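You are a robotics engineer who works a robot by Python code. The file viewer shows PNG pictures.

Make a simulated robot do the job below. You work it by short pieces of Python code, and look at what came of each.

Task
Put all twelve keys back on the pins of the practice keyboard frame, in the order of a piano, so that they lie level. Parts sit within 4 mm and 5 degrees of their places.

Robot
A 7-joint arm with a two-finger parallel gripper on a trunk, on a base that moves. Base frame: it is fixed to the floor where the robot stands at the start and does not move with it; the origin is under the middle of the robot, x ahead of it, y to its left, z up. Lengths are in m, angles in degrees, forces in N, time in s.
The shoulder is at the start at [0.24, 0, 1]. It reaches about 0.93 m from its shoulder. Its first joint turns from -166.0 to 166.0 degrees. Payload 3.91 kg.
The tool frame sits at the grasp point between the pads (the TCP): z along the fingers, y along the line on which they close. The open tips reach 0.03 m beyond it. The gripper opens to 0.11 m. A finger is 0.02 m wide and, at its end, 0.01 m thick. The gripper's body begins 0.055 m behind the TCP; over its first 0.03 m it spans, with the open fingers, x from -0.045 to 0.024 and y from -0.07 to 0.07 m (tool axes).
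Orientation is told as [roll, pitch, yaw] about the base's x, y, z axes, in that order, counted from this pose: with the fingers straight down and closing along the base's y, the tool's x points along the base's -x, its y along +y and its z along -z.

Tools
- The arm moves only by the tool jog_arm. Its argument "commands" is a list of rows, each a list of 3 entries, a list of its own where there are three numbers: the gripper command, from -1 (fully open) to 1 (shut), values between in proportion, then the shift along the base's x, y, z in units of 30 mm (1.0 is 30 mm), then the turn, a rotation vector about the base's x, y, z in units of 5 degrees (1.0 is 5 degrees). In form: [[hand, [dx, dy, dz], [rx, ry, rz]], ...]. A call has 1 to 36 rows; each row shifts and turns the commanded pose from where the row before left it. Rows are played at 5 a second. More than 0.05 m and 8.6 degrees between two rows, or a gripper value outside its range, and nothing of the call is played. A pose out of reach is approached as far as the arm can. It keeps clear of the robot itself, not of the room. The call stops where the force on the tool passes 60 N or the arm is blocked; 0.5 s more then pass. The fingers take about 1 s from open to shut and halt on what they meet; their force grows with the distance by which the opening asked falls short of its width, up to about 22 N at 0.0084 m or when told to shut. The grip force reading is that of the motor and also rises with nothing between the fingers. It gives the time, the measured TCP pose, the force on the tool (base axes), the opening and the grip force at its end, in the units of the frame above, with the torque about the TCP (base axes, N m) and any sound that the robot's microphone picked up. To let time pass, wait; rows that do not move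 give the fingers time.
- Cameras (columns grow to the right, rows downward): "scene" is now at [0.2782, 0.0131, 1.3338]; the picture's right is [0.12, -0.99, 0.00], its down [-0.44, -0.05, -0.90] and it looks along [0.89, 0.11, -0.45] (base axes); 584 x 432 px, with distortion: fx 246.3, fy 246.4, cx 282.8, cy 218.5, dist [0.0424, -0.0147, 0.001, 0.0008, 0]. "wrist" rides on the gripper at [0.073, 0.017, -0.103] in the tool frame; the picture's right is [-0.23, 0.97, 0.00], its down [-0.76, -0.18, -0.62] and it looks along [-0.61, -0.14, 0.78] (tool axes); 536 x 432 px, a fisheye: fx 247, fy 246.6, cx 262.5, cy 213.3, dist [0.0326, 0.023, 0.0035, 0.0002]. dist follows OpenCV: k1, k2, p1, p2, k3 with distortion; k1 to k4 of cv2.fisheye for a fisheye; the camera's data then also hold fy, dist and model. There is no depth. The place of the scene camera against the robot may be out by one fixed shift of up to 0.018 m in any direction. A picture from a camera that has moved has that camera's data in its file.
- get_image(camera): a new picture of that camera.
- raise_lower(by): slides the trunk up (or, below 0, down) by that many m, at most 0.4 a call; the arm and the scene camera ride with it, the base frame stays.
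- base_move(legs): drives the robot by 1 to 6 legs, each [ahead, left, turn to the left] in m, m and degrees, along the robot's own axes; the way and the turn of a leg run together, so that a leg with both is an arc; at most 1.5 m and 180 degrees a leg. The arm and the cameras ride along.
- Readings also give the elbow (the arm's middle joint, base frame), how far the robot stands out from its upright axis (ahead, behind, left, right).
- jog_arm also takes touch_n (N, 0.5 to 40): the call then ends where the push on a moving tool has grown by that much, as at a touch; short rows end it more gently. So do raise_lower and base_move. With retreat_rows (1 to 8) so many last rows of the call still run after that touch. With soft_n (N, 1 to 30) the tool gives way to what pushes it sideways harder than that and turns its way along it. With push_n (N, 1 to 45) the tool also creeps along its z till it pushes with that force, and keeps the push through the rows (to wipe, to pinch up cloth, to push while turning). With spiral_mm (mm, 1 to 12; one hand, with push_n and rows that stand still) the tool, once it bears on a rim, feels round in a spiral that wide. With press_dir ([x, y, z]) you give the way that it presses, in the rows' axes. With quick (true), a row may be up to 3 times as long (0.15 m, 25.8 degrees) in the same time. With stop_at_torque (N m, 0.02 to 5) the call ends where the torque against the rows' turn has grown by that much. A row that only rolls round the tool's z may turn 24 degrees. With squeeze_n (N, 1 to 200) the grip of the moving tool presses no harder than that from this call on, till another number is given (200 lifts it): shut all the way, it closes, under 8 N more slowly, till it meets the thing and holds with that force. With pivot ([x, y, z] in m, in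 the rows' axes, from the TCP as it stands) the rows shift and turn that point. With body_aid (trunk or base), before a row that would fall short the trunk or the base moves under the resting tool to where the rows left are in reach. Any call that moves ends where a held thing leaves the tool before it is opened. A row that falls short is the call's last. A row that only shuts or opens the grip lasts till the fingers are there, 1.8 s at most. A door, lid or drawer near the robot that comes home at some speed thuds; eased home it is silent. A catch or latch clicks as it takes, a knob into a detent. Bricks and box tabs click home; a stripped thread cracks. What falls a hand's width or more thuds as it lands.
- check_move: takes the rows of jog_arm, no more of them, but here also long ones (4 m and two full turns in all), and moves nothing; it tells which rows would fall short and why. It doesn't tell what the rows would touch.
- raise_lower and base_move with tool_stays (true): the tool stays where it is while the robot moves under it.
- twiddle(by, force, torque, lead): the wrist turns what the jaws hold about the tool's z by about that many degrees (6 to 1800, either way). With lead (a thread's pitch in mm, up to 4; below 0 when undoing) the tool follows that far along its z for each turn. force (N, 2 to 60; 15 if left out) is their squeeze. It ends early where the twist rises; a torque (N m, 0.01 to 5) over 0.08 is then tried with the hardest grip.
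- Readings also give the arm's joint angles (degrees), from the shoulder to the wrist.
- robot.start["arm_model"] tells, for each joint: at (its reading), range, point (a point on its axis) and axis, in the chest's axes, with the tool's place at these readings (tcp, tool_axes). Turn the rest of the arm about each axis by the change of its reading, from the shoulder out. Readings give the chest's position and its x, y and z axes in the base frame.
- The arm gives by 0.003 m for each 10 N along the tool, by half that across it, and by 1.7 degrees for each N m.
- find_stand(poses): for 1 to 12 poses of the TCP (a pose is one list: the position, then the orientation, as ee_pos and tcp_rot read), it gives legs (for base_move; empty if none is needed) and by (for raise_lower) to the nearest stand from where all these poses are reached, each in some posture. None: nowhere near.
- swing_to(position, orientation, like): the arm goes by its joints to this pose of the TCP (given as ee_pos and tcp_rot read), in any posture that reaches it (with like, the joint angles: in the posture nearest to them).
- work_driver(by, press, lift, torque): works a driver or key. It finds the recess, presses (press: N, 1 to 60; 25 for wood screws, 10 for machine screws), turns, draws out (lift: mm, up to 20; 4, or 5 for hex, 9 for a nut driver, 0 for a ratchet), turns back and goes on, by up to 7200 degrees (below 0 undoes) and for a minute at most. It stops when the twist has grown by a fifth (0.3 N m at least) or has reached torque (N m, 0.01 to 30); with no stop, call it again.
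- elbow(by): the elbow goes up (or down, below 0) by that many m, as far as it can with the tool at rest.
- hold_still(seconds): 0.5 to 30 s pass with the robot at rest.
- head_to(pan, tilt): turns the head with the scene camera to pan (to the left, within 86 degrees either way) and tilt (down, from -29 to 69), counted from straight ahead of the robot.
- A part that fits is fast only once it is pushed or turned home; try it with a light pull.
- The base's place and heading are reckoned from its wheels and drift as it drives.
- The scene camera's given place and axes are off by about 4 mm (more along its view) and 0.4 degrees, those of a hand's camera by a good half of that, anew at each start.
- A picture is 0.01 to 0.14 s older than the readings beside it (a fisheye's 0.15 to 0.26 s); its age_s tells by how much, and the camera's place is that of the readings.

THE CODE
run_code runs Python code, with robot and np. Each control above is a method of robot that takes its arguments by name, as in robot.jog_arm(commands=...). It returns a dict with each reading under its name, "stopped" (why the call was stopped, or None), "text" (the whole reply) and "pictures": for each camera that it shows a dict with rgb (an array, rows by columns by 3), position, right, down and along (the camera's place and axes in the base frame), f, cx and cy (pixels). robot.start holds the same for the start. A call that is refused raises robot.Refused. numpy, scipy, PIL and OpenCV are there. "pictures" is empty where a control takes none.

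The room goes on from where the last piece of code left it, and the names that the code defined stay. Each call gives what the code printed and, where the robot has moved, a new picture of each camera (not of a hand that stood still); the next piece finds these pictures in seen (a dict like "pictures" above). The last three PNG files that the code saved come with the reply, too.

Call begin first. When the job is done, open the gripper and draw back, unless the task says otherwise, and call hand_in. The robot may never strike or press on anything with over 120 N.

Request:
begin()

```text
The code runs in /workdir/runs/start0.
time_s: 0.0
ee_pos: [0.5528, -0.0642, 1.1476]
tcp_rot: [0.0, 0.0, 0.0]
contact_force: [-0.7, 0.4, 0.4]
moment: [-0.03, 0.01, 0.0]
gripper_width: 0.1099
finger_force: 0.1
joint angles: [76.4, 115.8, -48.1, 109.1, 132.2, -115.2, 52.6]
elbow: [0.3385, -0.299, 1.1791]
trunk travel left (down, up): [-0.515, 0.167]
robot x, y, heading: [0.0003, -0.0037, 0.2]
stands out: [0.603, 0.34, 0.34, 0.371]
chest position: [0.14, 0.0004, 0.9999]
chest axes: [[1.0, 0.0, 0.0], [0.0, 1.0, 0.0], [0.0, 0.0, 1.0]]
head pan, tilt: [7.0, 26.5]
at 0 s; pictures: scene, wrist
```

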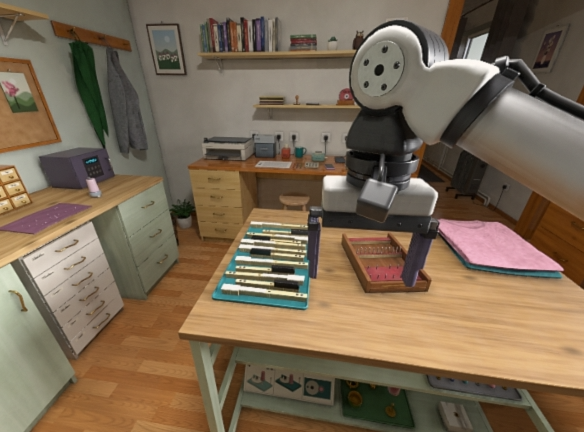

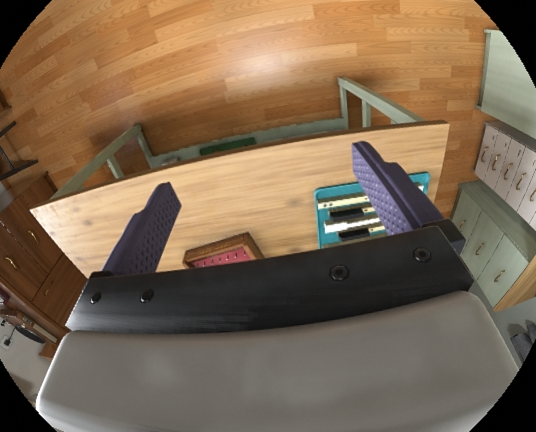

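```python
import numpy as np, cv2, json
from PIL import Image
s=robot.start
for k,v in s.items():
    if k!='pictures': print(k, v)
for c,p in s['pictures'].items():
    print(c,{k:(v if k!='rgb' else v.shape) for k,v in p.items()})
im=s['pictures']['scene']['rgb']
Image.fromarray(im[190:330,190:450]).resize((1300,700),Image.BICUBIC).save('a.png')
```

```text
stopped None
text time_s: 0.0
ee_pos: [0.5528, -0.0642, 1.1476]
tcp_rot: [0.0, 0.0, 0.0]
contact_force: [-0.7, 0.4, 0.4]
moment: [-0.03, 0.01, 0.0]
gripper_width: 0.1099
finger_force: 0.1
joint angles: [76.4, 115.8, -48.1, 109.1, 132.2, -115.2, 52.6]
elbow: [0.3385, -0.299, 1.1791]
trunk travel left (down, up): [-0.515, 0.167]
robot x, y, heading: [0.0003, -0.0037, 0.2]
stands out: [0.603, 0.34, 0.34, 0.371]
chest position: [0.14, 0.0004, 0.9999]
chest axes: [[1.0, 0.0, 0.0], [0.0, 1.0, 0.0], [0.0, 0.0, 1.0]]
head pan, tilt: [7.0, 26.5]
time_s 0.0
ee_pos [0.5528, -0.0642, 1.1476]
tcp_rot [0.0, 0.0, 0.0]
contact_force [-0.7, 0.4, 0.4]
moment [-0.03, 0.01, 0.0]
gripper_width 0.1099
finger_force 0.1
joint angles [76.4, 115.8, -48.1, 109.1, 132.2, -115.2, 52.6]
elbow [0.3385, -0.299, 1.1791]
trunk travel left (down, up) [-0.515, 0.167]
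robot x, y, heading [0.0003, -0.0037, 0.2]
stands out [0.603, 0.34, 0.34, 0.371]
chest position [0.14, 0.0004, 0.9999]
chest axes [[1.0, 0.0, 0.0], [0.0, 1.0, 0.0], [0.0, 0.0, 1.0]]
head pan, tilt [7.0, 26.5]
arm_model {'at': [76.36, 115.82, -48.1, 109.11, 132.23, -115.17, 52.63], 'range': [[-164.0, 164.0], [-66.0, 124.0], [-147.0, 147.0], [2.0, 147.0], [-164.0, 164.0], [-115.0, 115.0], [-172.0, 172.0]], 'point': [[0.1, 0.0, 0.1], [0.1, 0.0, 0.0], [0.1229, -0.0945, 0.047], [0.1995, -0.2988, 0.178], [0.2774, -0.2398, 0.2485], [0.4118, -0.0637, 0.3526], [0.4119, -0.0637, 0.2826]], 'axis': [[0.0, 0.0, -1.0], [-0.9718, -0.2357, 0.0], [0.2122, -0.8748, 0.4355], [-0.7255, 0.1575, 0.67], [0.5492, 0.7192, 0.4256], [0.7948, -0.6069, 0.0001], [0.0003, 0.0002, -1.0]], 'slides': [False, False, False, False, False, False, False], 'tcp': [0.4119, -0.0637, 0.1476], 'tool_axes': [[-1.0, 0.0, -0.0003], [0.0, 1.0, 0.0002], [0.0003, 0.0002, -1.0]]}
scene {'position': array([0.2782, 0.0131, 1.3338]), 'right': array([ 0.1211, -0.9926,  0.    ]), 'down': array([-0.4422, -0.054 , -0.8953]), 'along': array([ 0.8887,  0.1084, -0.4455]), 'f': 246.3, 'cx': 282.8, 'cy': 218.5, 'fy': 246.4, 'dist': array([ 0.0424, -0.0147,  0.001 ,  0.0008,  0.    ]), 'model': 'radial', 'age_s': 0.031, 'rgb': (432, 584, 3)}
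wrist {'position': array([ 0.478 , -0.0459,  1.2507]), 'right': array([2.280e-01, 9.736e-01, 9.000e-04]), 'down': array([ 0.7617, -0.1789,  0.6227]), 'along': array([ 0.6064, -0.1413, -0.7824]), 'f': 247.0, 'cx': 262.5, 'cy': 213.3, 'fy': 246.6, 'dist': array([0.0326, 0.023 , 0.0035, 0.0002]), 'model': 'fisheye', 'age_s': 0.24, 'rgb': (432, 536, 3)}
at 0 s; pictures: a.png
```

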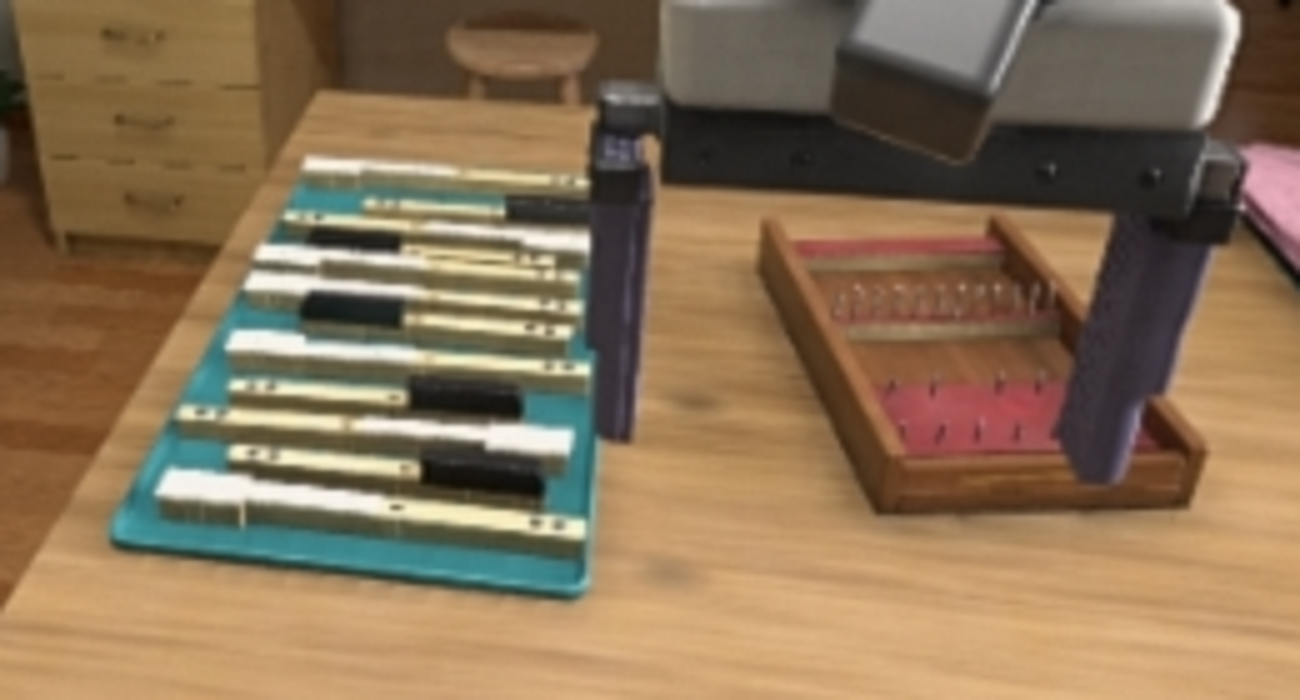

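```python
helper = r'''
import numpy as np, cv2, pickle
from PIL import Image, ImageDraw
from scipy.spatial.transform import Rotation as Rot
def Kmat(p): return np.array([[p['f'],0,p['cx']],[0,p['fy'],p['cy']],[0,0,1.]])
def Rc(p):
    M=np.array([p['right'],p['down'],p['along']],float).T
    u,_,vt=np.linalg.svd(M); return u@vt
def rays(p,uv):
    uv=np.array(uv,float).reshape(-1,1,2)
    if p['model']=='fisheye':
        xd=(uv[:,0,0]-p['cx'])/p['f']; yd=(uv[:,0,1]-p['cy'])/p['fy']
        td=np.hypot(xd,yd); k=p['dist']; t=td.copy()
        for _ in range(20):
            f=t*(1+k[0]*t**2+k[1]*t**4+k[2]*t**6+k[3]*t**8)-td
            df=1+3*k[0]*t**2+5*k[1]*t**4+7*k[2]*t**6+9*k[3]*t**8
            t=t-f/df
        s=np.sin(t)/np.maximum(td,1e-12)
        d=np.c_[xd*s,yd*s,np.cos(t)]
    else:
        n=cv2.undistortPoints(uv,Kmat(p),np.array(p['dist'],float)).reshape(-1,2)
        d=np.c_[n,np.ones(len(n))]; d/=np.linalg.norm(d,axis=1)[:,None]
    return d@Rc(p).T
def proj(p,P):
    P=np.array(P,float).reshape(-1,3)
    c=(P-p['position'])@Rc(p)
    if p['model']=='fisheye':
        r=np.hypot(c[:,0],c[:,1]); t=np.arctan2(r,c[:,2]); k=p['dist']
        td=t*(1+k[0]*t**2+k[1]*t**4+k[2]*t**6+k[3]*t**8)
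        s=td/np.maximum(r,1e-12)
        return np.c_[p['f']*c[:,0]*s+p['cx'],p['fy']*c[:,1]*s+p['cy']]
    x=c[:,0]/c[:,2]; y=c[:,1]/c[:,2]; k1,k2,p1,p2,k3=p['dist']
    r2=x*x+y*y; g=1+k1*r2+k2*r2**2+k3*r2**3
    xd=x*g+2*p1*x*y+p2*(r2+2*x*x); yd=y*g+p1*(r2+2*y*y)+2*p2*x*y
    return np.c_[p['f']*xd+p['cx'],p['fy']*yd+p['cy']]
def onz(p,uv,z):
    d=rays(p,uv); t=(z-p['position'][2])/d[:,2]
    return p['position']+d*t[:,None]
def tri(obs):
    A=np.zeros((3,3)); b=np.zeros(3)
    for p,uv in obs:
        d=rays(p,uv)[0]; M=np.eye(3)-np.outer(d,d); A+=M; b+=M@p['position']
    X=np.linalg.solve(A,b)
    return X,[np.round(proj(p,X)[0]-uv,1) for p,uv in obs]
def crop(p,box,sc=4,name='a.png',grid=20,pts=None):
    x0,y0,x1,y1=box
    im=Image.fromarray(p['rgb'][y0:y1,x0:x1]).resize((int((x1-x0)*sc),int((y1-y0)*sc)),Image.BICUBIC)
    d=ImageDraw.Draw(im)
    if grid:
        for x in range((x0//grid+1)*grid,x1,grid):
            X=(x-x0+.5)*sc; d.line([X,0,X,8],fill=(255,255,0)); d.text((X+2,8),str(x),fill=(255,255,0))
        for y in range((y0//grid+1)*grid,y1,grid):
            Y=(y-y0+.5)*sc; d.line([0,Y,8,Y],fill=(255,255,0)); d.text((10,Y-5),str(y),fill=(255,255,0))
    if pts is not None:
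        for u,v in pts:
            X=(u-x0+.5)*sc;Y=(v-y0+.5)*sc; d.ellipse([X-2,Y-2,X+2,Y+2],outline=(0,255,0))
    if name: im.save(name)
    return im
R0=np.diag([-1.,1,-1])
def Rtool(rpy): return Rot.from_euler('xyz',rpy,degrees=True).as_matrix()@R0
def rpy_of(R): return Rot.from_matrix(R@R0.T).as_euler('xyz',degrees=True)
'''
open('helper.py','w').write(helper); exec(helper)
np.set_printoptions(precision=4,suppress=True,linewidth=160)
S=s['pictures']['scene'];W=s['pictures']['wrist']
print(tri([(S,(212.5,299)),(W,(428,173))]))
print(tri([(S,(307,308)),(W,(315,189))]))
print(tri([(S,(179,334)),(W,(449,123))]))
print(tri([(S,(366,292)),(W,(249,234))]))
crop(W,(150,100,470,300),4)
```

```text
(array([0.8082, 0.2906, 0.7856]), [array([-0., -0.]), array([-0., -0.])])
(array([0.7882, 0.0041, 0.802 ]), [array([1.3, 0.9]), array([1.8, 0.6])])
(array([0.6825, 0.3295, 0.7869]), [array([-0.1, -0.2]), array([-0.2, -0.1])])
(array([ 0.9113, -0.1805,  0.7705]), [array([1.1, 0.2]), array([ 1.3, -0.1])])
at 0 s; pictures: a.png
```

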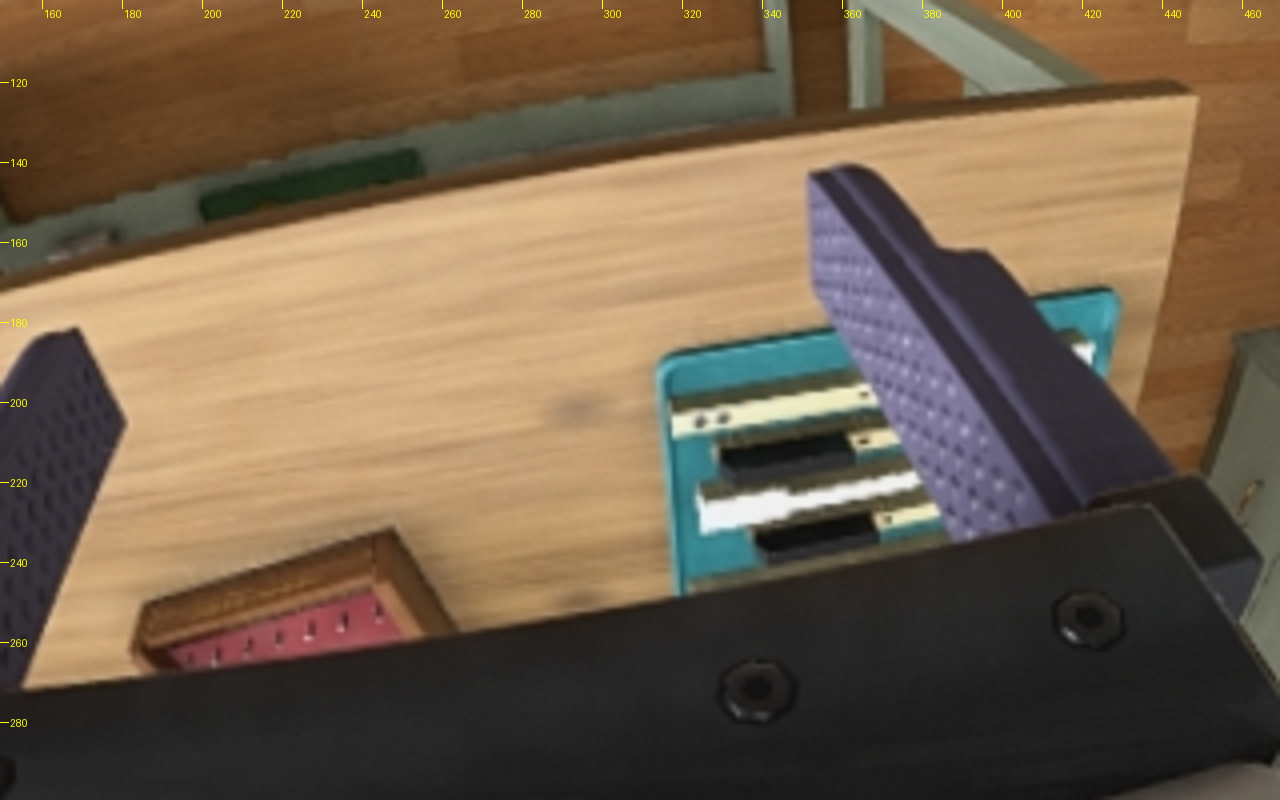

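```python
for nm,uv in dict(trayNL=(212.5,299),trayNR=(307,309),trayFL=(251,223),tabFL=(254,208),tabNL=(179,334),tabNR=(583,388),tabFR=(440,221),frNL=(366,292),frNR=(428,291),frFL=(342,244),leg=(215,432)).items():
    print(nm,onz(S,uv,0.78))
crop(S,(150,190,584,432),3)
```

```text
trayNL [[0.8135 0.2933 0.78  ]]
trayNR [[0.8085 0.0073 0.78  ]]
trayFL [[1.3155 0.2955 0.78  ]]
tabFL [[1.4928 0.3214 0.78  ]]
tabNL [[0.6871 0.333  0.78  ]]
tabNR [[ 0.6706 -0.5716  0.78  ]]
tabFR [[ 1.4497 -0.6159  0.78  ]]
frNL [[ 0.9011 -0.1739  0.78  ]]
frNR [[ 0.9318 -0.3663  0.78  ]]
frFL [[ 1.1763 -0.1258  0.78  ]]
leg [[0.5008 0.1652 0.78  ]]
at 0 s; pictures: a.png
```

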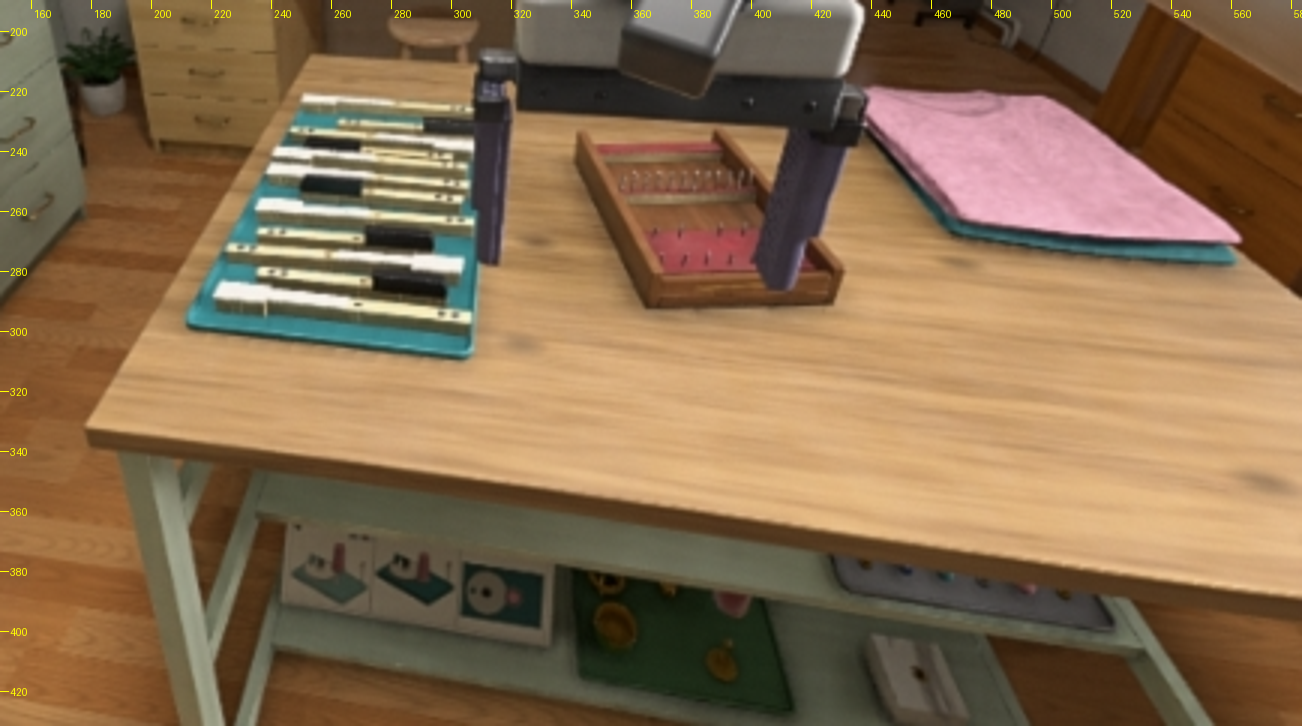

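```python
r=robot.head_to(pan=0,tilt=55)
print(r['text'])
r=robot.get_image(camera='scene'); S1=r['pictures']['scene']
crop(S1,(0,0,584,432),2,grid=40)
print(robot.find_stand(poses=[[1.27,0.15,0.81,0,0,90],[0.85,0.15,0.81,0,0,90],[1.05,-0.25,0.83,0,0,0]])['text'])
```

```text
time_s: 1.3
ee_pos: [0.5528, -0.0642, 1.1476]
tcp_rot: [0.0, 0.0, 0.0]
contact_force: [0.0, -0.6, 0.1]
moment: [0.02, 0.01, -0.03]
gripper_width: 0.1099
finger_force: 0.1
joint angles: [76.4, 115.8, -48.1, 109.1, 132.2, -115.2, 52.6]
elbow: [0.3385, -0.299, 1.1791]
trunk travel left (down, up): [-0.515, 0.167]
robot x, y, heading: [0.0003, -0.0037, 0.2]
stands out: [0.603, 0.34, 0.34, 0.371]
chest position: [0.14, 0.0004, 0.9999]
chest axes: [[1.0, 0.0, 0.0], [0.0, 1.0, 0.0], [0.0, 0.0, 1.0]]
head pan, tilt: [-0.1, 55.0]
legs: [[0.525, -0.15, 0.0]]
by: 0.0
at 1 s; pictures: scene, wrist, a.png
```

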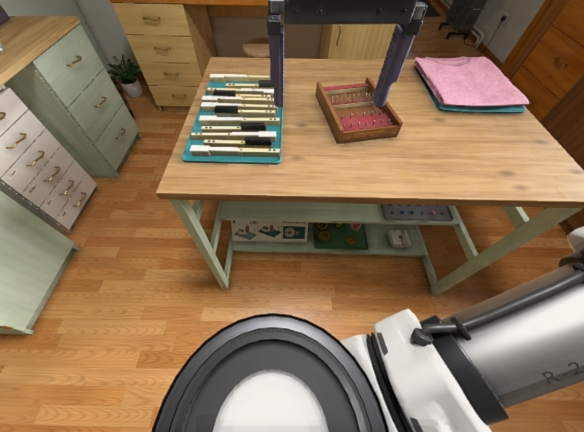

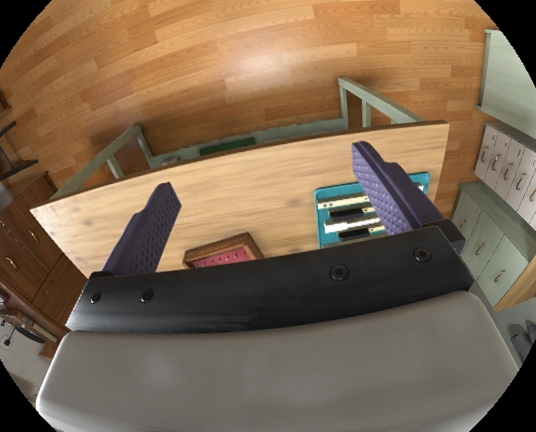

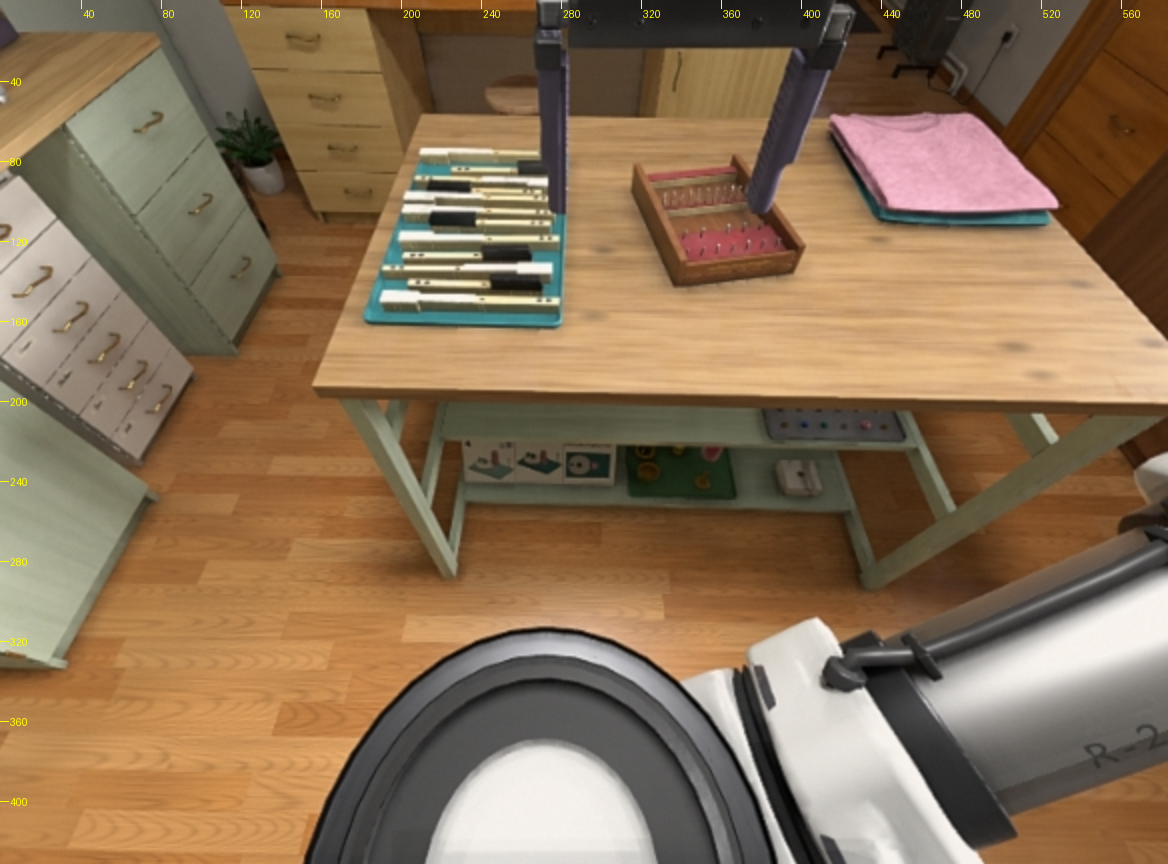

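```python
print(onz(S1,[(225,289),(435,294),(33,332),(78,249),(70,231),(119,177)],0))
print('upper shelf L',tri([(S,(236,362)),(S1,(222,219))]))
for z in [0.1,0.15,0.2,0.3,0.4,0.45,0.5]:
    print(z,onz(S1,[(234,250),(423,254),(222,218),(457,222)],z).ravel())
for P in ([[1.27,0.15,0.81,0,0,90]],[[1.27,0.15,0.81,0,0,-90]],[[1.27,0.15,0.81,0,0,0]],[[1.05,-0.25,0.83,0,0,0]],[[1.05,-0.25,0.83,0,0,180]]):
    print(P,robot.find_stand(poses=P)['text'].replace('\n',' '))
```

```text
[[ 0.7002  0.3049  0.    ]
 [ 0.6778 -0.787   0.    ]
 [ 0.5037  1.1789  0.    ]
 [ 0.9425  1.1786  0.    ]
 [ 1.065   1.2832  0.    ]
 [ 1.5167  1.1636 -0.    ]]
upper shelf L (array([0.9156, 0.2858, 0.3362]), [array([ 0.4, -0.1]), array([-0.3,  0.1])])
0.1 [ 0.8777  0.262   0.1     0.8556 -0.7396  0.1     1.0884  0.3562  0.1     1.0597 -0.9964  0.1   ]
0.15 [ 0.8513  0.2509  0.15    0.8302 -0.7084  0.15    1.0531  0.3411  0.15    1.0257 -0.9544  0.15  ]
0.2 [ 0.825   0.2398  0.2     0.8047 -0.6772  0.2     1.0179  0.3261  0.2     0.9917 -0.9123  0.2   ]
0.3 [ 0.7723  0.2177  0.3     0.7539 -0.6148  0.3     0.9474  0.296   0.3     0.9236 -0.8283  0.3   ]
0.4 [ 0.7196  0.1956  0.4     0.7031 -0.5524  0.4     0.8769  0.266   0.4     0.8555 -0.7442  0.4   ]
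0.45 [ 0.6932  0.1846  0.45    0.6777 -0.5212  0.45    0.8417  0.2509  0.45    0.8215 -0.7021  0.45  ]
0.5 [ 0.6669  0.1735  0.5     0.6522 -0.49    0.5     0.8064  0.2359  0.5     0.7875 -0.6601  0.5   ]
[[1.27, 0.15, 0.81, 0, 0, 90]] legs: [[0.525, -0.075, 0.0]] by: 0.0
[[1.27, 0.15, 0.81, 0, 0, -90]] legs: [[0.525, -0.075, 0.0]] by: 0.0
[[1.27, 0.15, 0.81, 0, 0, 0]] legs: [[0.525, -0.075, 0.0]] by: 0.0
[[1.05, -0.25, 0.83, 0, 0, 0]] legs: [[0.3, 0.0, 0.0]] by: 0.0
[[1.05, -0.25, 0.83, 0, 0, 180]] legs: [[0.3, 0.0, 0.0]] by: 0.0
at 1 s; pictures: scene, wrist
```

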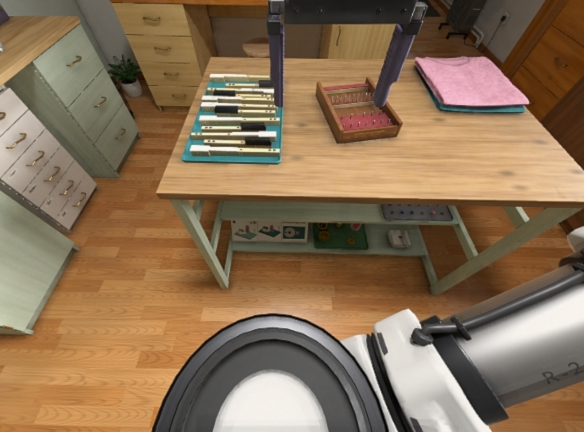

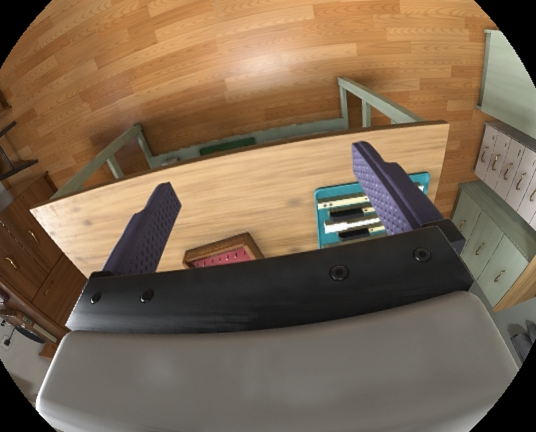

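```python
h2=r'''
ST={'last':None,'grip':-1.0}
PICS={}
def upd(r):
    if 'ee_pos' in r: ST['last']=r
    return r
def cur():
    r=ST['last']; return np.array(r['ee_pos'],float),Rtool(r['tcp_rot'])
def brief(r):
    print('t',r['time_s'],'pos',r['ee_pos'],'rot',r['tcp_rot'],'F',r['contact_force'],'M',r['moment'],'w',r['gripper_width'],'ff',r['finger_force'],'| stop:',r['stopped'])
    print('    q',r['joint angles'],'elb',r['elbow'],'chest',r['chest position'], [l for l in r['text'].split('\n') if 'sound' in l.lower() or 'heard' in l.lower()])
def g_of(w): return float(np.clip(1-2*w/0.11,-1,1))
def mkrows(p0,Ra,p1,Rb,g,step=0.03,astep=6,nmin=1):
    d=np.array(p1)-p0; rv=Rot.from_matrix(Rb@Ra.T).as_rotvec(degrees=True)
    n=max(nmin,int(np.ceil(max(np.linalg.norm(d)/step,np.linalg.norm(rv)/astep))))
    return [[g,list(map(float,d/n/0.03)),list(map(float,rv/n/5))] for _ in range(n)]
def jog(rows,**kw):
    for i in range(0,len(rows),36):
        r=upd(robot.jog_arm(commands=rows[i:i+36],**kw))
        if r['stopped']: break
    return r
def goto(p,rpy=None,g=None,step=0.03,astep=6,R=None,v=True,nmin=1,**kw):
    p0,Ra=cur()
    if g is None: g=ST['grip']
    ST['grip']=g
    Rb=R if R is not None else (Ra if rpy is None else Rtool(rpy))
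    r=jog(mkrows(p0,Ra,p,Rb,g,step,astep,nmin),**kw)
    if v: brief(r)
    return r
def chk(p,rpy):
    p0,Ra=cur()
    return robot.check_move(commands=mkrows(p0,Ra,p,Rtool(rpy),ST['grip'],0.06,12))['text']
def snap(name=None,cam='wrist'):
    r=robot.get_image(camera=cam); p=r['pictures'][cam]
    p['ee']=cur(); p['w']=ST['last']['gripper_width']
    if name:
        PICS[name]=p; pickle.dump(p,open('pic_%s.pkl'%name,'wb'))
    return p
'''
open('h2.py','w').write(h2); exec(h2)
upd(robot.hold_still(seconds=0.5))
print(chk([0.60,-0.064,1.10],[0,35,0]))
print(chk([0.60,-0.064,1.10],[0,0,90]))
print(chk([0.60,-0.064,1.10],[0,0,-90]))
print(robot.get_image(camera='wrist').keys())
```

```text
would fall short: row 1, 2, 3 (row 1: the arm would meet the robot's body; short by 0.022 m and 11.0 degrees; the last pose is in reach with the trunk moved by 0.05 m; with body_aid the robot looks for a place from which the rows are in reach)
every row is in reach
every row is in reach
dict_keys(['stopped', 'text', 'taken', 'pictures'])
at 2 s; pictures: scene, wrist
```

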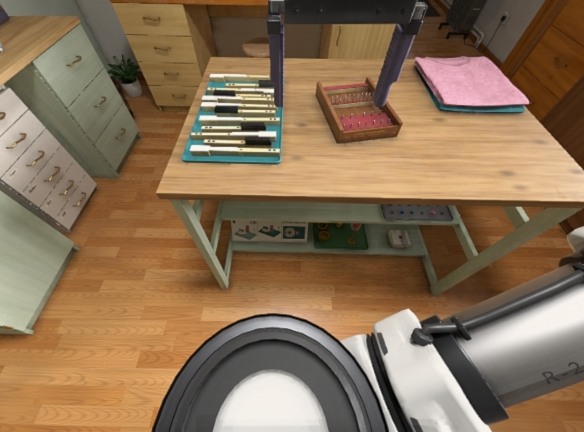

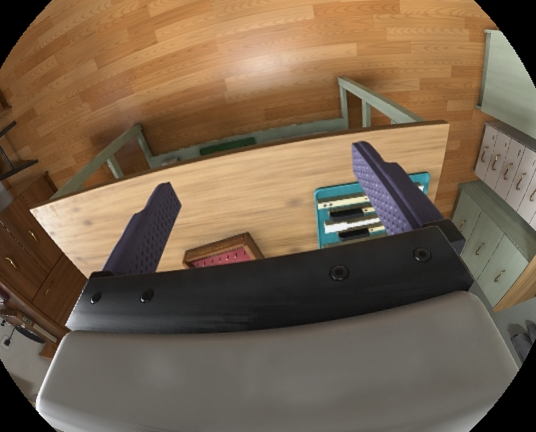

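```python
r=goto([0.66,-0.064,1.10],[0,0,90])
print(chk([0.66,-0.064,1.10],[0,0,130]))
```

```text
t 5.3 pos [0.6568, -0.0633, 1.1003] rot [0.1, -0.2, 89.9] F [-0.8, -0.4, -0.8] M [-0.02, -0.02, -0.02] w 0.1099 ff 0.0 | stop: None
    q [64.3, 112.8, -61.7, 99.0, 119.2, -111.7, -43.6] elb [0.4092, -0.2779, 1.1569] chest [0.1401, 0.0003, 1.0] []
every row is in reach
at 5 s; pictures: scene, wrist
```

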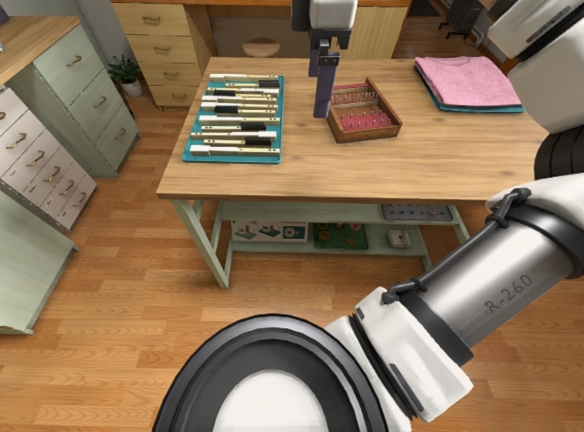

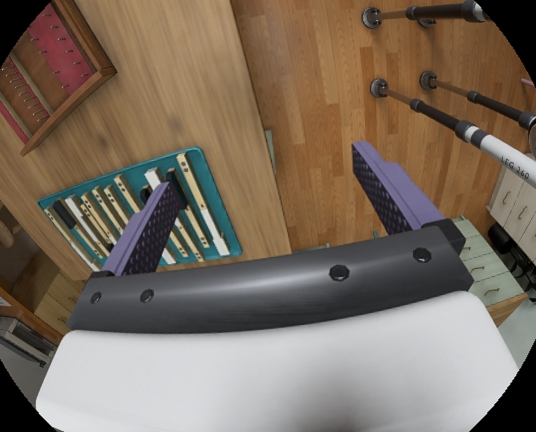

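```python
Wa=snap('b0')
r=goto([0.66,-0.064,1.10],[0,-20,100])
Wb=snap('b1')
```

```text
t 6.5 pos [0.663, -0.0658, 1.099] rot [0.0, -19.8, 99.9] F [0.6, -0.1, 0.1] M [0.0, 0.02, 0.0] w 0.1099 ff 0.0 | stop: None
    q [65.7, 105.4, -59.3, 94.5, 128.5, -107.5, -54.7] elb [0.4081, -0.2999, 1.115] chest [0.1408, -0.0002, 0.9991] []
at 6 s; pictures: scene, wrist
```

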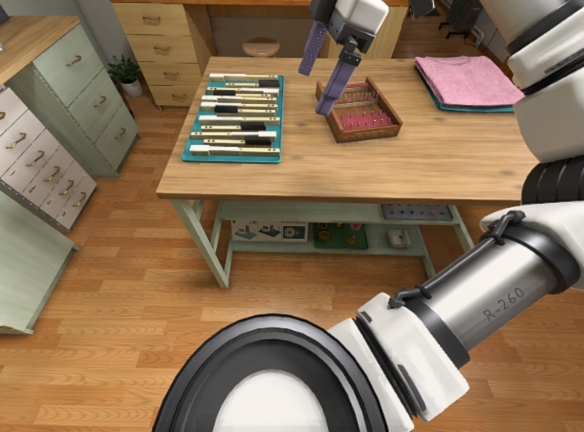

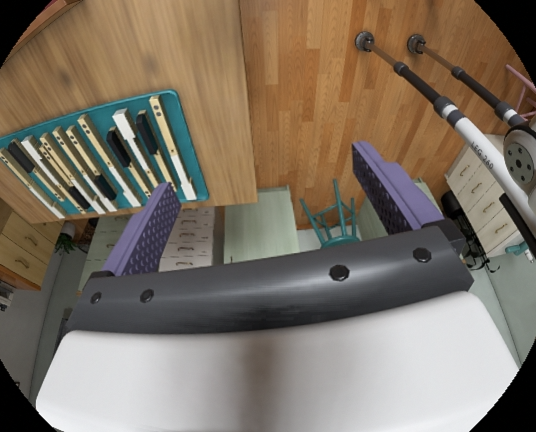

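```python
t=chk([0.66,-0.064,1.05],[35,0,100]);print(t)
if 'every row' in t:
    r=goto([0.66,-0.064,1.05],[35,0,100])
else:
    t=chk([0.70,-0.064,1.0],[20,0,130]);print(t)
    if 'every row' in t: r=goto([0.70,-0.064,1.0],[20,0,130])
Wc=snap('b2')
```

```text
would fall short: row 4 (row 4: joint 2, 6 at its end (1 is at the shoulder); short by 0.01 m and 10.0 degrees; another posture of the arm reaches the last pose; with body_aid the robot looks for a place from which the rows are in reach)
every row is in reach
t 8.5 pos [0.6982, -0.0631, 0.9999] rot [20.0, -0.2, 130.5] F [0.5, -0.5, -0.5] M [0.0, -0.02, 0.0] w 0.1099 ff 0.1 | stop: None
    q [52.1, 112.8, -82.6, 92.8, 114.4, -115.7, -86.8] elb [0.4689, -0.239, 1.1433] chest [0.1406, -0.0002, 0.9993] []
at 8 s; pictures: scene, wrist
```

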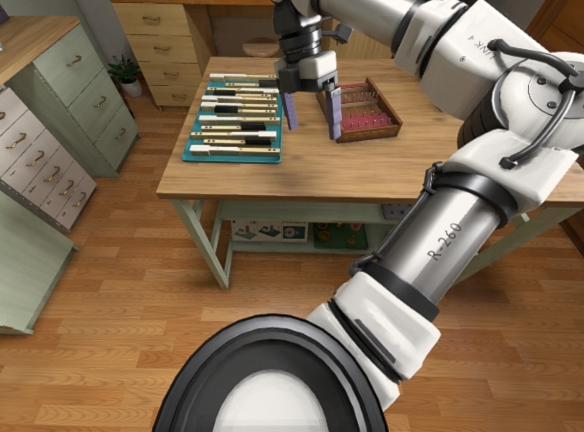

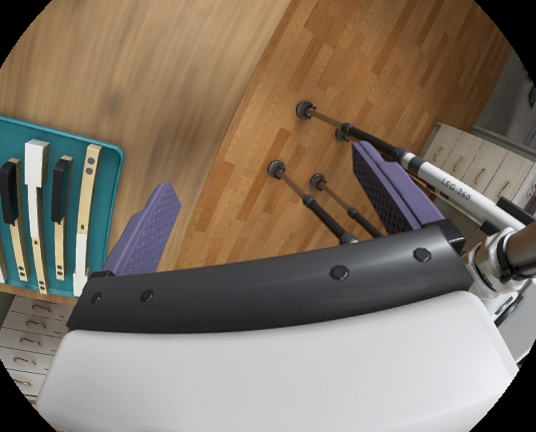

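```python
print(onz(Wc,[(305,110),(276,169),(343,132),(318,182)],0.01))
print(onz(Wa,[(372,17),(380,88),(429,80)],0.01))
# leg points
print(tri([(Wa,(468,132)),(Wb,(446,108))]))
print(tri([(Wa,(510,166)),(Wb,(484,155))]))
crop(Wc,(380,100,536,330),5,'a.png'); crop(Wb,(400,60,536,290),5,'b.png')
for z in [0.6,0.7,0.78,0.85,0.9,1.0]:
    print(z,proj(Wc,[[0.22,-0.2,z],[0.24,0,z]]).ravel(),proj(Wb,[[0.22,0.2,z],[0.24,0,z]]).ravel())
```

```text
[[ 0.1208 -0.1866  0.01  ]
 [ 0.1176  0.1504  0.01  ]
 [-0.1605 -0.1861  0.01  ]
 [-0.1752  0.1359  0.01  ]]
[[ 0.1295 -0.1825  0.01  ]
 [ 0.117   0.1581  0.01  ]
 [-0.1677  0.1391  0.01  ]]
(array([0.2987, 0.0489, 0.8384]), [array([-1. ,  0.6]), array([ 1.1, -0.3])])
(array([0.334 , 0.032 , 0.9801]), [array([ 1.9, -1.6]), array([-2.1,  0.9])])
0.6 [379.1254 131.226  340.9516 189.1077] [402.0614 102.778  418.7934  38.0567]
0.7 [405.4132 142.7387 362.3062 206.5665] [417.7209 123.865  441.3975  55.3044]
0.78 [430.048  154.3708 382.2857 223.4761] [431.6042 144.0883 462.7331  73.2487]
0.85 [454.5007 166.729  402.0554 240.7677] [444.6535 164.6247 484.0086  92.9403]
0.9 [473.7031 176.9997 417.5146 254.6815] [454.3958 181.0742 500.7143 109.8076]
1.0 [516.5069 201.6582 451.6814 286.6537] [474.4954 218.6818 537.4798 152.0384]
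at 8 s; pictures: a.png, b.png
```

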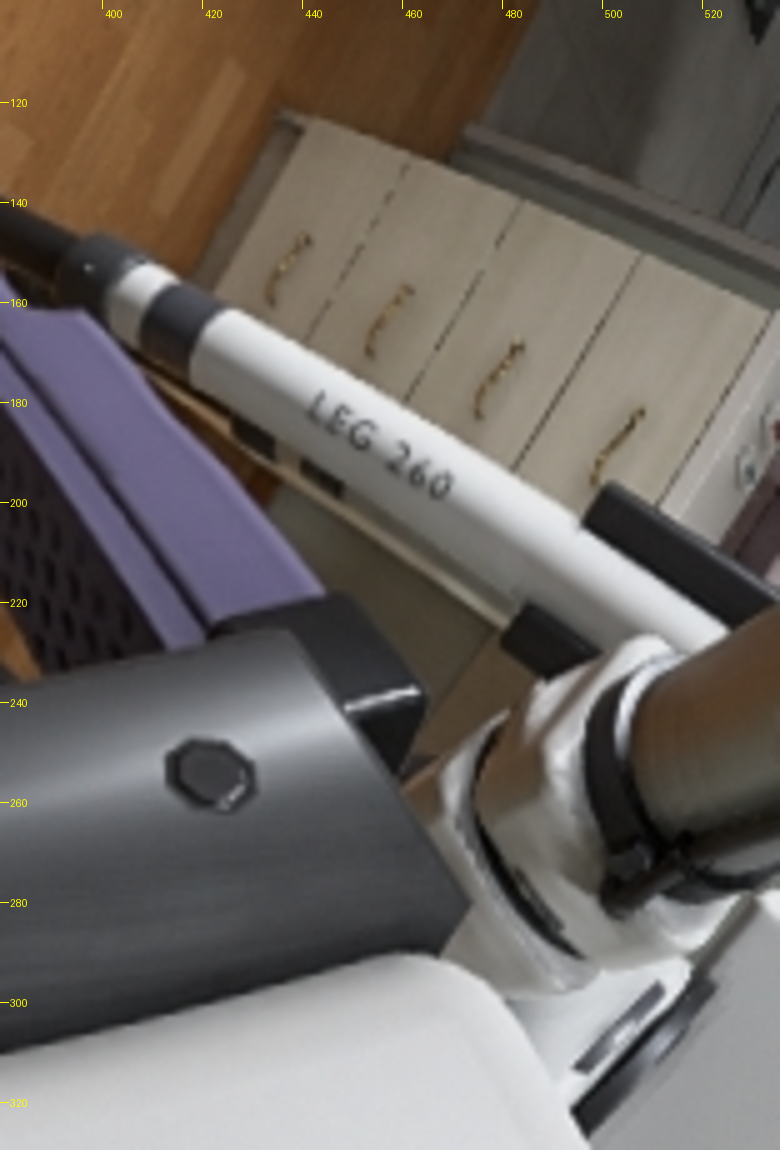

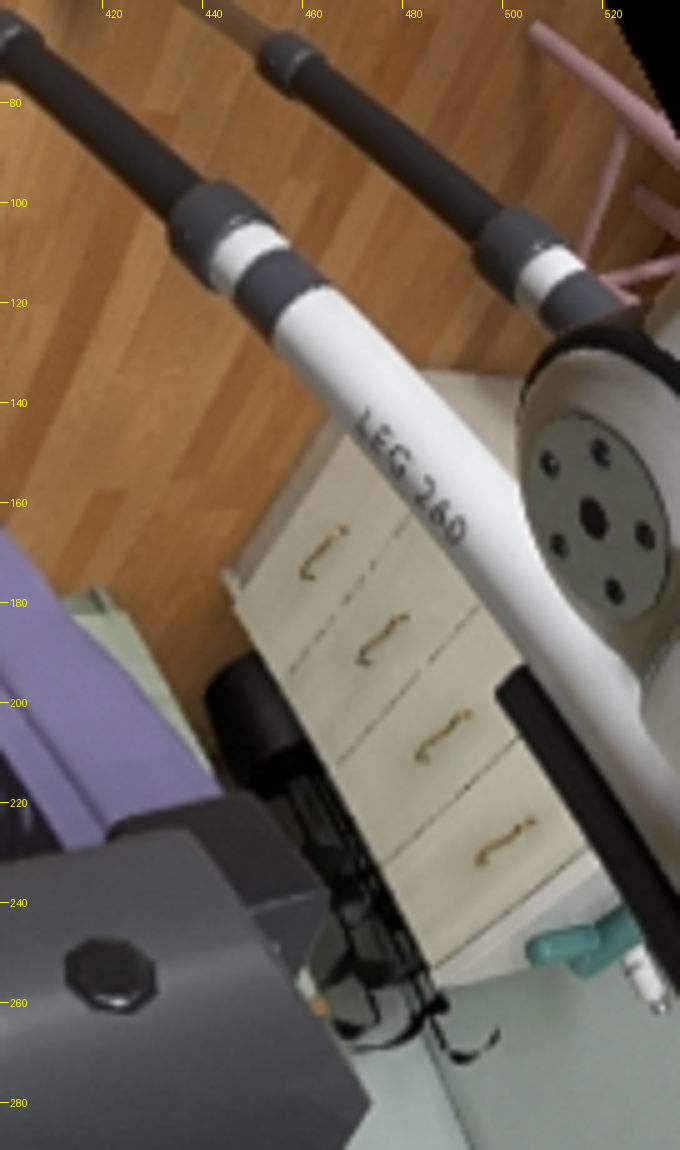

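```python
r=goto([0.68,-0.03,1.05],[0,0,0])
t0=r['time_s']
r=upd(robot.base_move(legs=[[0.15,-0.10,0]])); print(r['robot x, y, heading'],r['time_s']-t0,r['stopped']); t0=r['time_s']
for i in range(4):
    r=upd(robot.base_move(legs=[[0.04,0,0]])); print(r['robot x, y, heading'],r['time_s']-t0,r['stopped']); t0=r['time_s']
print(r['text'])
```

```text
t 13.4 pos [0.6807, -0.0303, 1.0497] rot [-0.4, -0.1, -0.5] F [-0.5, 0.4, -0.4] M [0.0, 0.03, -0.01] w 0.1099 ff 0.0 | stop: None
    q [61.8, 116.6, -71.7, 101.4, 119.9, -101.0, 47.3] elb [0.4197, -0.2657, 1.1711] chest [0.1406, -0.0001, 0.9992] []
[0.1497, -0.0989, -0.1] 1.299999999999999 None
[0.1921, -0.0961, -0.1] 1.1000000000000014 None
[0.229, -0.0969, 0.1] 1.1999999999999993 None
[0.2698, -0.0955, -0.0] 1.1000000000000014 None
[0.3126, -0.096, 0.1] 1.0999999999999979 None
time_s: 19.2
ee_pos: [0.9919, -0.1299, 1.0504]
tcp_rot: [-0.3, 0.0, -0.4]
contact_force: [0.4, 0.2, -0.1]
moment: [0.01, -0.01, 0.02]
gripper_width: 0.1099
finger_force: 0.0
joint angles: [61.8, 116.6, -71.6, 101.4, 120.0, -101.1, 47.1]
elbow: [0.7275, -0.3611, 1.1703]
trunk travel left (down, up): [-0.514, 0.168]
robot x, y, heading: [0.3126, -0.096, 0.1]
stands out: [0.733, 0.34, 0.34, 0.34]
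chest position: [0.4509, -0.098, 0.9991]
chest axes: [[1.0, -0.002, -0.0004], [0.002, 1.0, 0.0], [0.0004, 0.0, 1.0]]
head pan, tilt: [-0.1, 55.0]
at 19 s; pictures: scene, wrist
```

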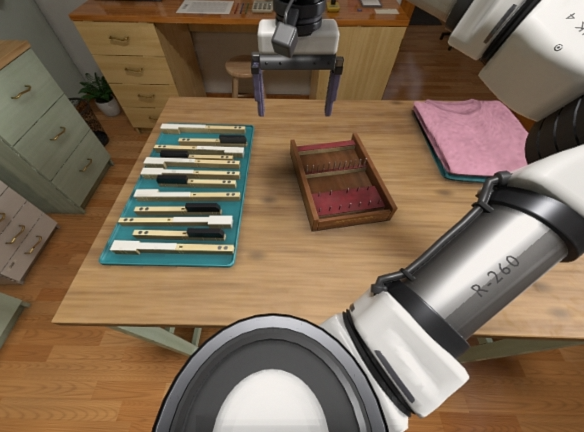

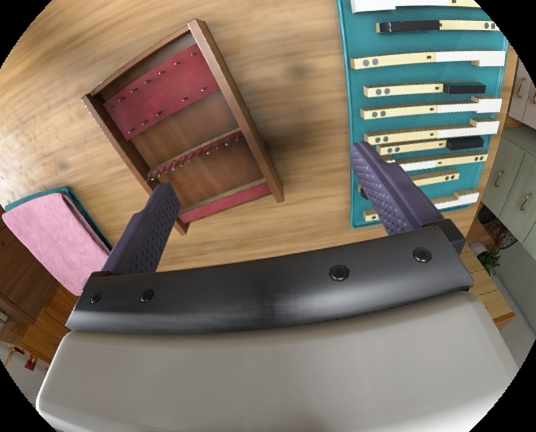

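```python
t0=r['time_s']
for d in (-0.12,-0.12,0.12,0.12):
    r=upd(robot.base_move(legs=[[d,0,0]])); print(d,r['robot x, y, heading'],r['time_s']-t0,r['stopped']); t0=r['time_s']
```

```text
-0.12 [0.1933, -0.0973, -0.5] 1.5 None
-0.12 [0.073, -0.0992, -0.4] 1.5 None
0.12 [0.1942, -0.0966, -0.5] 1.5 None
0.12 [0.3087, -0.0951, -0.8] 1.5 None
at 25 s; pictures: scene, wrist
```

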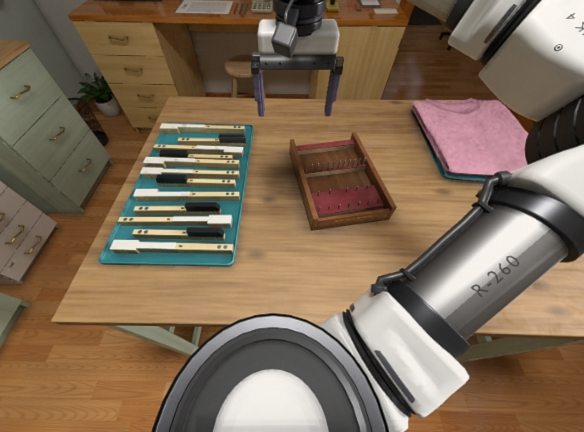

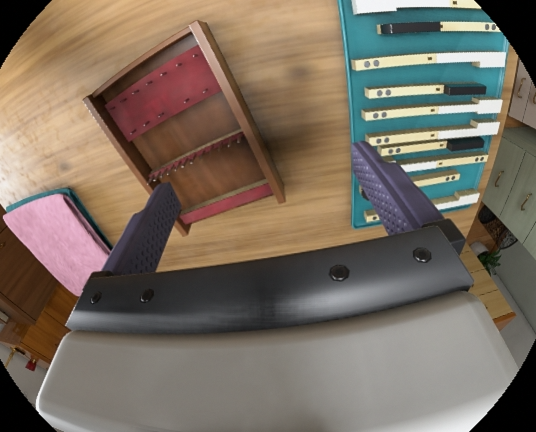

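```python
r=goto([0.95,-0.13,1.03],[0,0,0])
t0=r['time_s']
r=upd(robot.base_move(legs=[[0.09,0,0.5]])); print(r['robot x, y, heading'],r['time_s']-t0,r['stopped']); t0=r['time_s']
for P in ([[1.27,0.15,0.81,0,0,90]],[[1.27,0.12,0.87,0,0,-90]],[[0.85,0.15,0.81,0,0,90]],[[0.85,0.15,0.81,0,0,-90]],[[1.05,-0.25,0.83,0,0,0]]):
    print(P,robot.find_stand(poses=P)['text'].replace('\n',' '))
S2=snap('s2','scene')
crop(S2,(60,120,440,340),3.5)
```

```text
t 25.9 pos [0.9494, -0.1303, 1.0305] rot [-0.3, -0.3, -0.2] F [-0.5, 0.7, 0.7] M [0.01, -0.02, 0.03] w 0.1099 ff 0.1 | stop: None
    q [66.6, 114.7, -68.8, 111.2, 120.5, -99.1, 51.2] elb [0.7043, -0.3842, 1.1607] chest [0.4497, -0.099, 1.0002] []
[0.399, -0.0998, -0.2] 1.4000000000000021 None
[[1.27, 0.15, 0.81, 0, 0, 90]] legs: [[0.075, 0.075, 0.0]] by: 0.0
[[1.27, 0.12, 0.87, 0, 0, -90]] legs: [[0.075, 0.075, 0.0]] by: 0.0
[[0.85, 0.15, 0.81, 0, 0, 90]] legs: [] by: 0.0
[[0.85, 0.15, 0.81, 0, 0, -90]] legs: [] by: 0.0
[[1.05, -0.25, 0.83, 0, 0, 0]] legs: [] by: 0.0
at 27 s; pictures: scene, wrist, a.png
```

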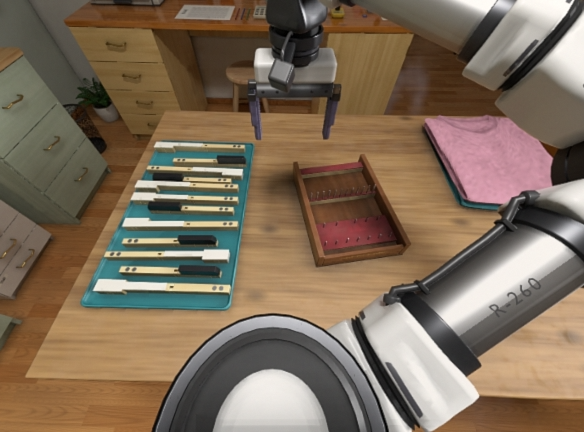

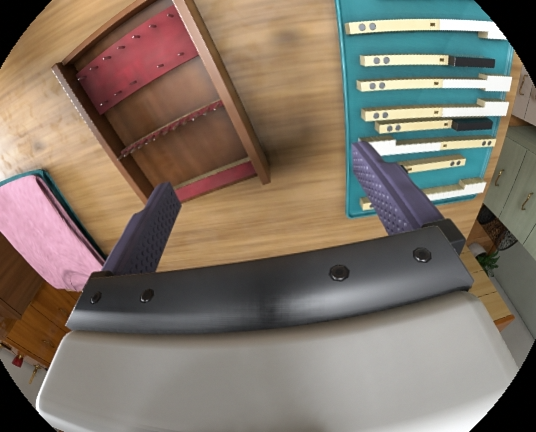

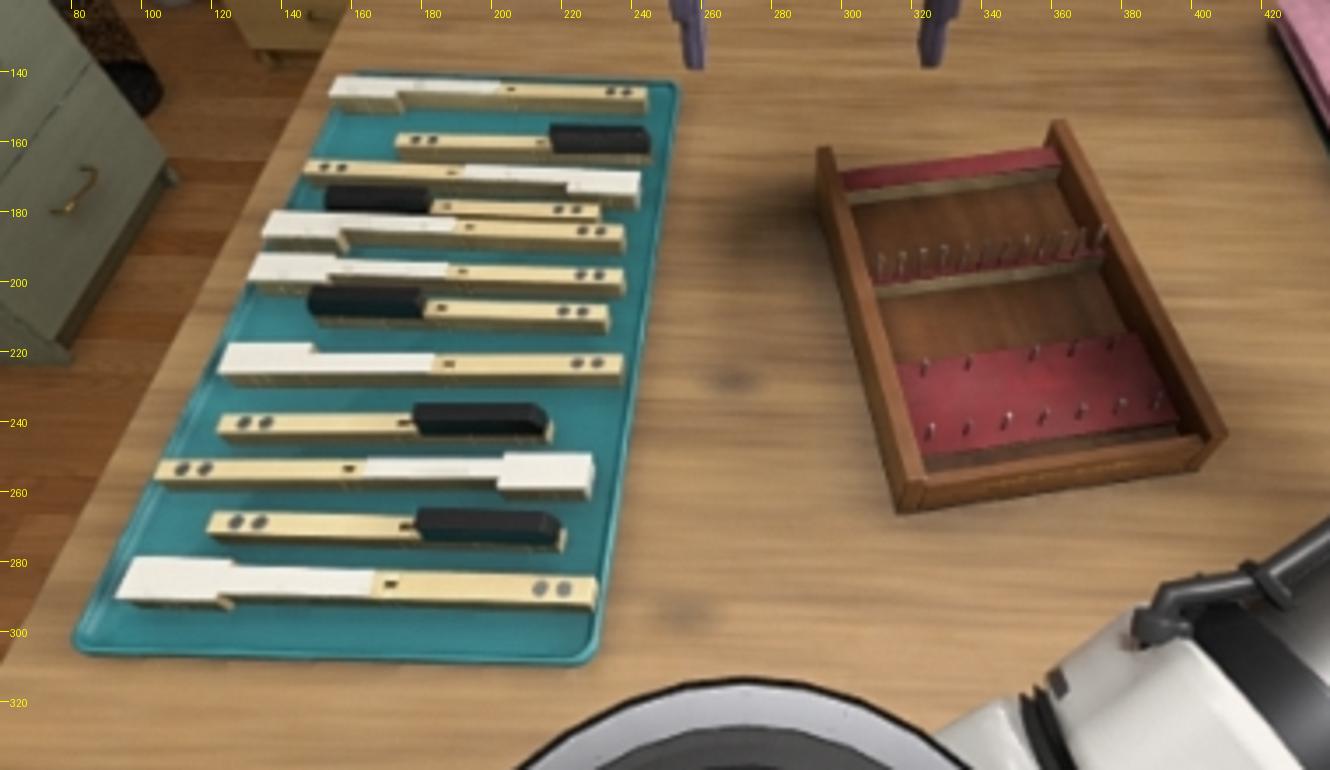

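```python
t0=r['time_s']
r=upd(robot.base_move(legs=[[0.045,0.035,0]])); print(r['robot x, y, heading'],r['time_s']-t0,r['stopped']); t0=r['time_s']
for P in ([[1.27,0.15,0.81,0,0,90]],[[1.27,0.12,0.87,0,0,-90]],[[0.85,0.15,0.81,0,0,90]],[[0.85,0.15,0.81,0,0,-90]],[[1.05,-0.25,0.83,0,0,0]],[[1.05,-0.25,0.83,0,0,180]]):
    print(P,robot.find_stand(poses=P)['text'].replace('\n',' '))
brief(r)
print(onz(S2,[(118,288),(229,288),(153,145),(244,145),(171,286),(205,145)],0.80))
```

```text
[0.4425, -0.0595, -0.4] 1.1999999999999993 None
[[1.27, 0.15, 0.81, 0, 0, 90]] legs: [[0.075, 0.0, 0.0]] by: 0.0
[[1.27, 0.12, 0.87, 0, 0, -90]] legs: [[0.075, 0.0, 0.0]] by: 0.0
[[0.85, 0.15, 0.81, 0, 0, 90]] legs: [] by: 0.0
[[0.85, 0.15, 0.81, 0, 0, -90]] legs: [] by: -0.1
[[1.05, -0.25, 0.83, 0, 0, 0]] legs: [] by: 0.0
[[1.05, -0.25, 0.83, 0, 0, 180]] legs: [] by: 0.0
t 28.5 pos [1.0849, -0.0918, 1.0308] rot [-0.3, -0.1, 0.4] F [1.0, -0.7, -0.5] M [0.03, 0.0, -0.03] w 0.1099 ff 0.1 | stop: None
    q [66.5, 114.7, -68.8, 111.0, 120.6, -99.2, 51.1] elb [0.8396, -0.3448, 1.1607] chest [0.5827, -0.064, 0.9996] []
[[0.8242 0.226  0.8   ]
 [0.8218 0.0076 0.8   ]
 [1.2601 0.2873 0.8   ]
 [1.2619 0.0163 0.8   ]
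 [0.827  0.1235 0.8   ]
 [1.2614 0.1334 0.8   ]]
at 28 s; pictures: scene, wrist
```

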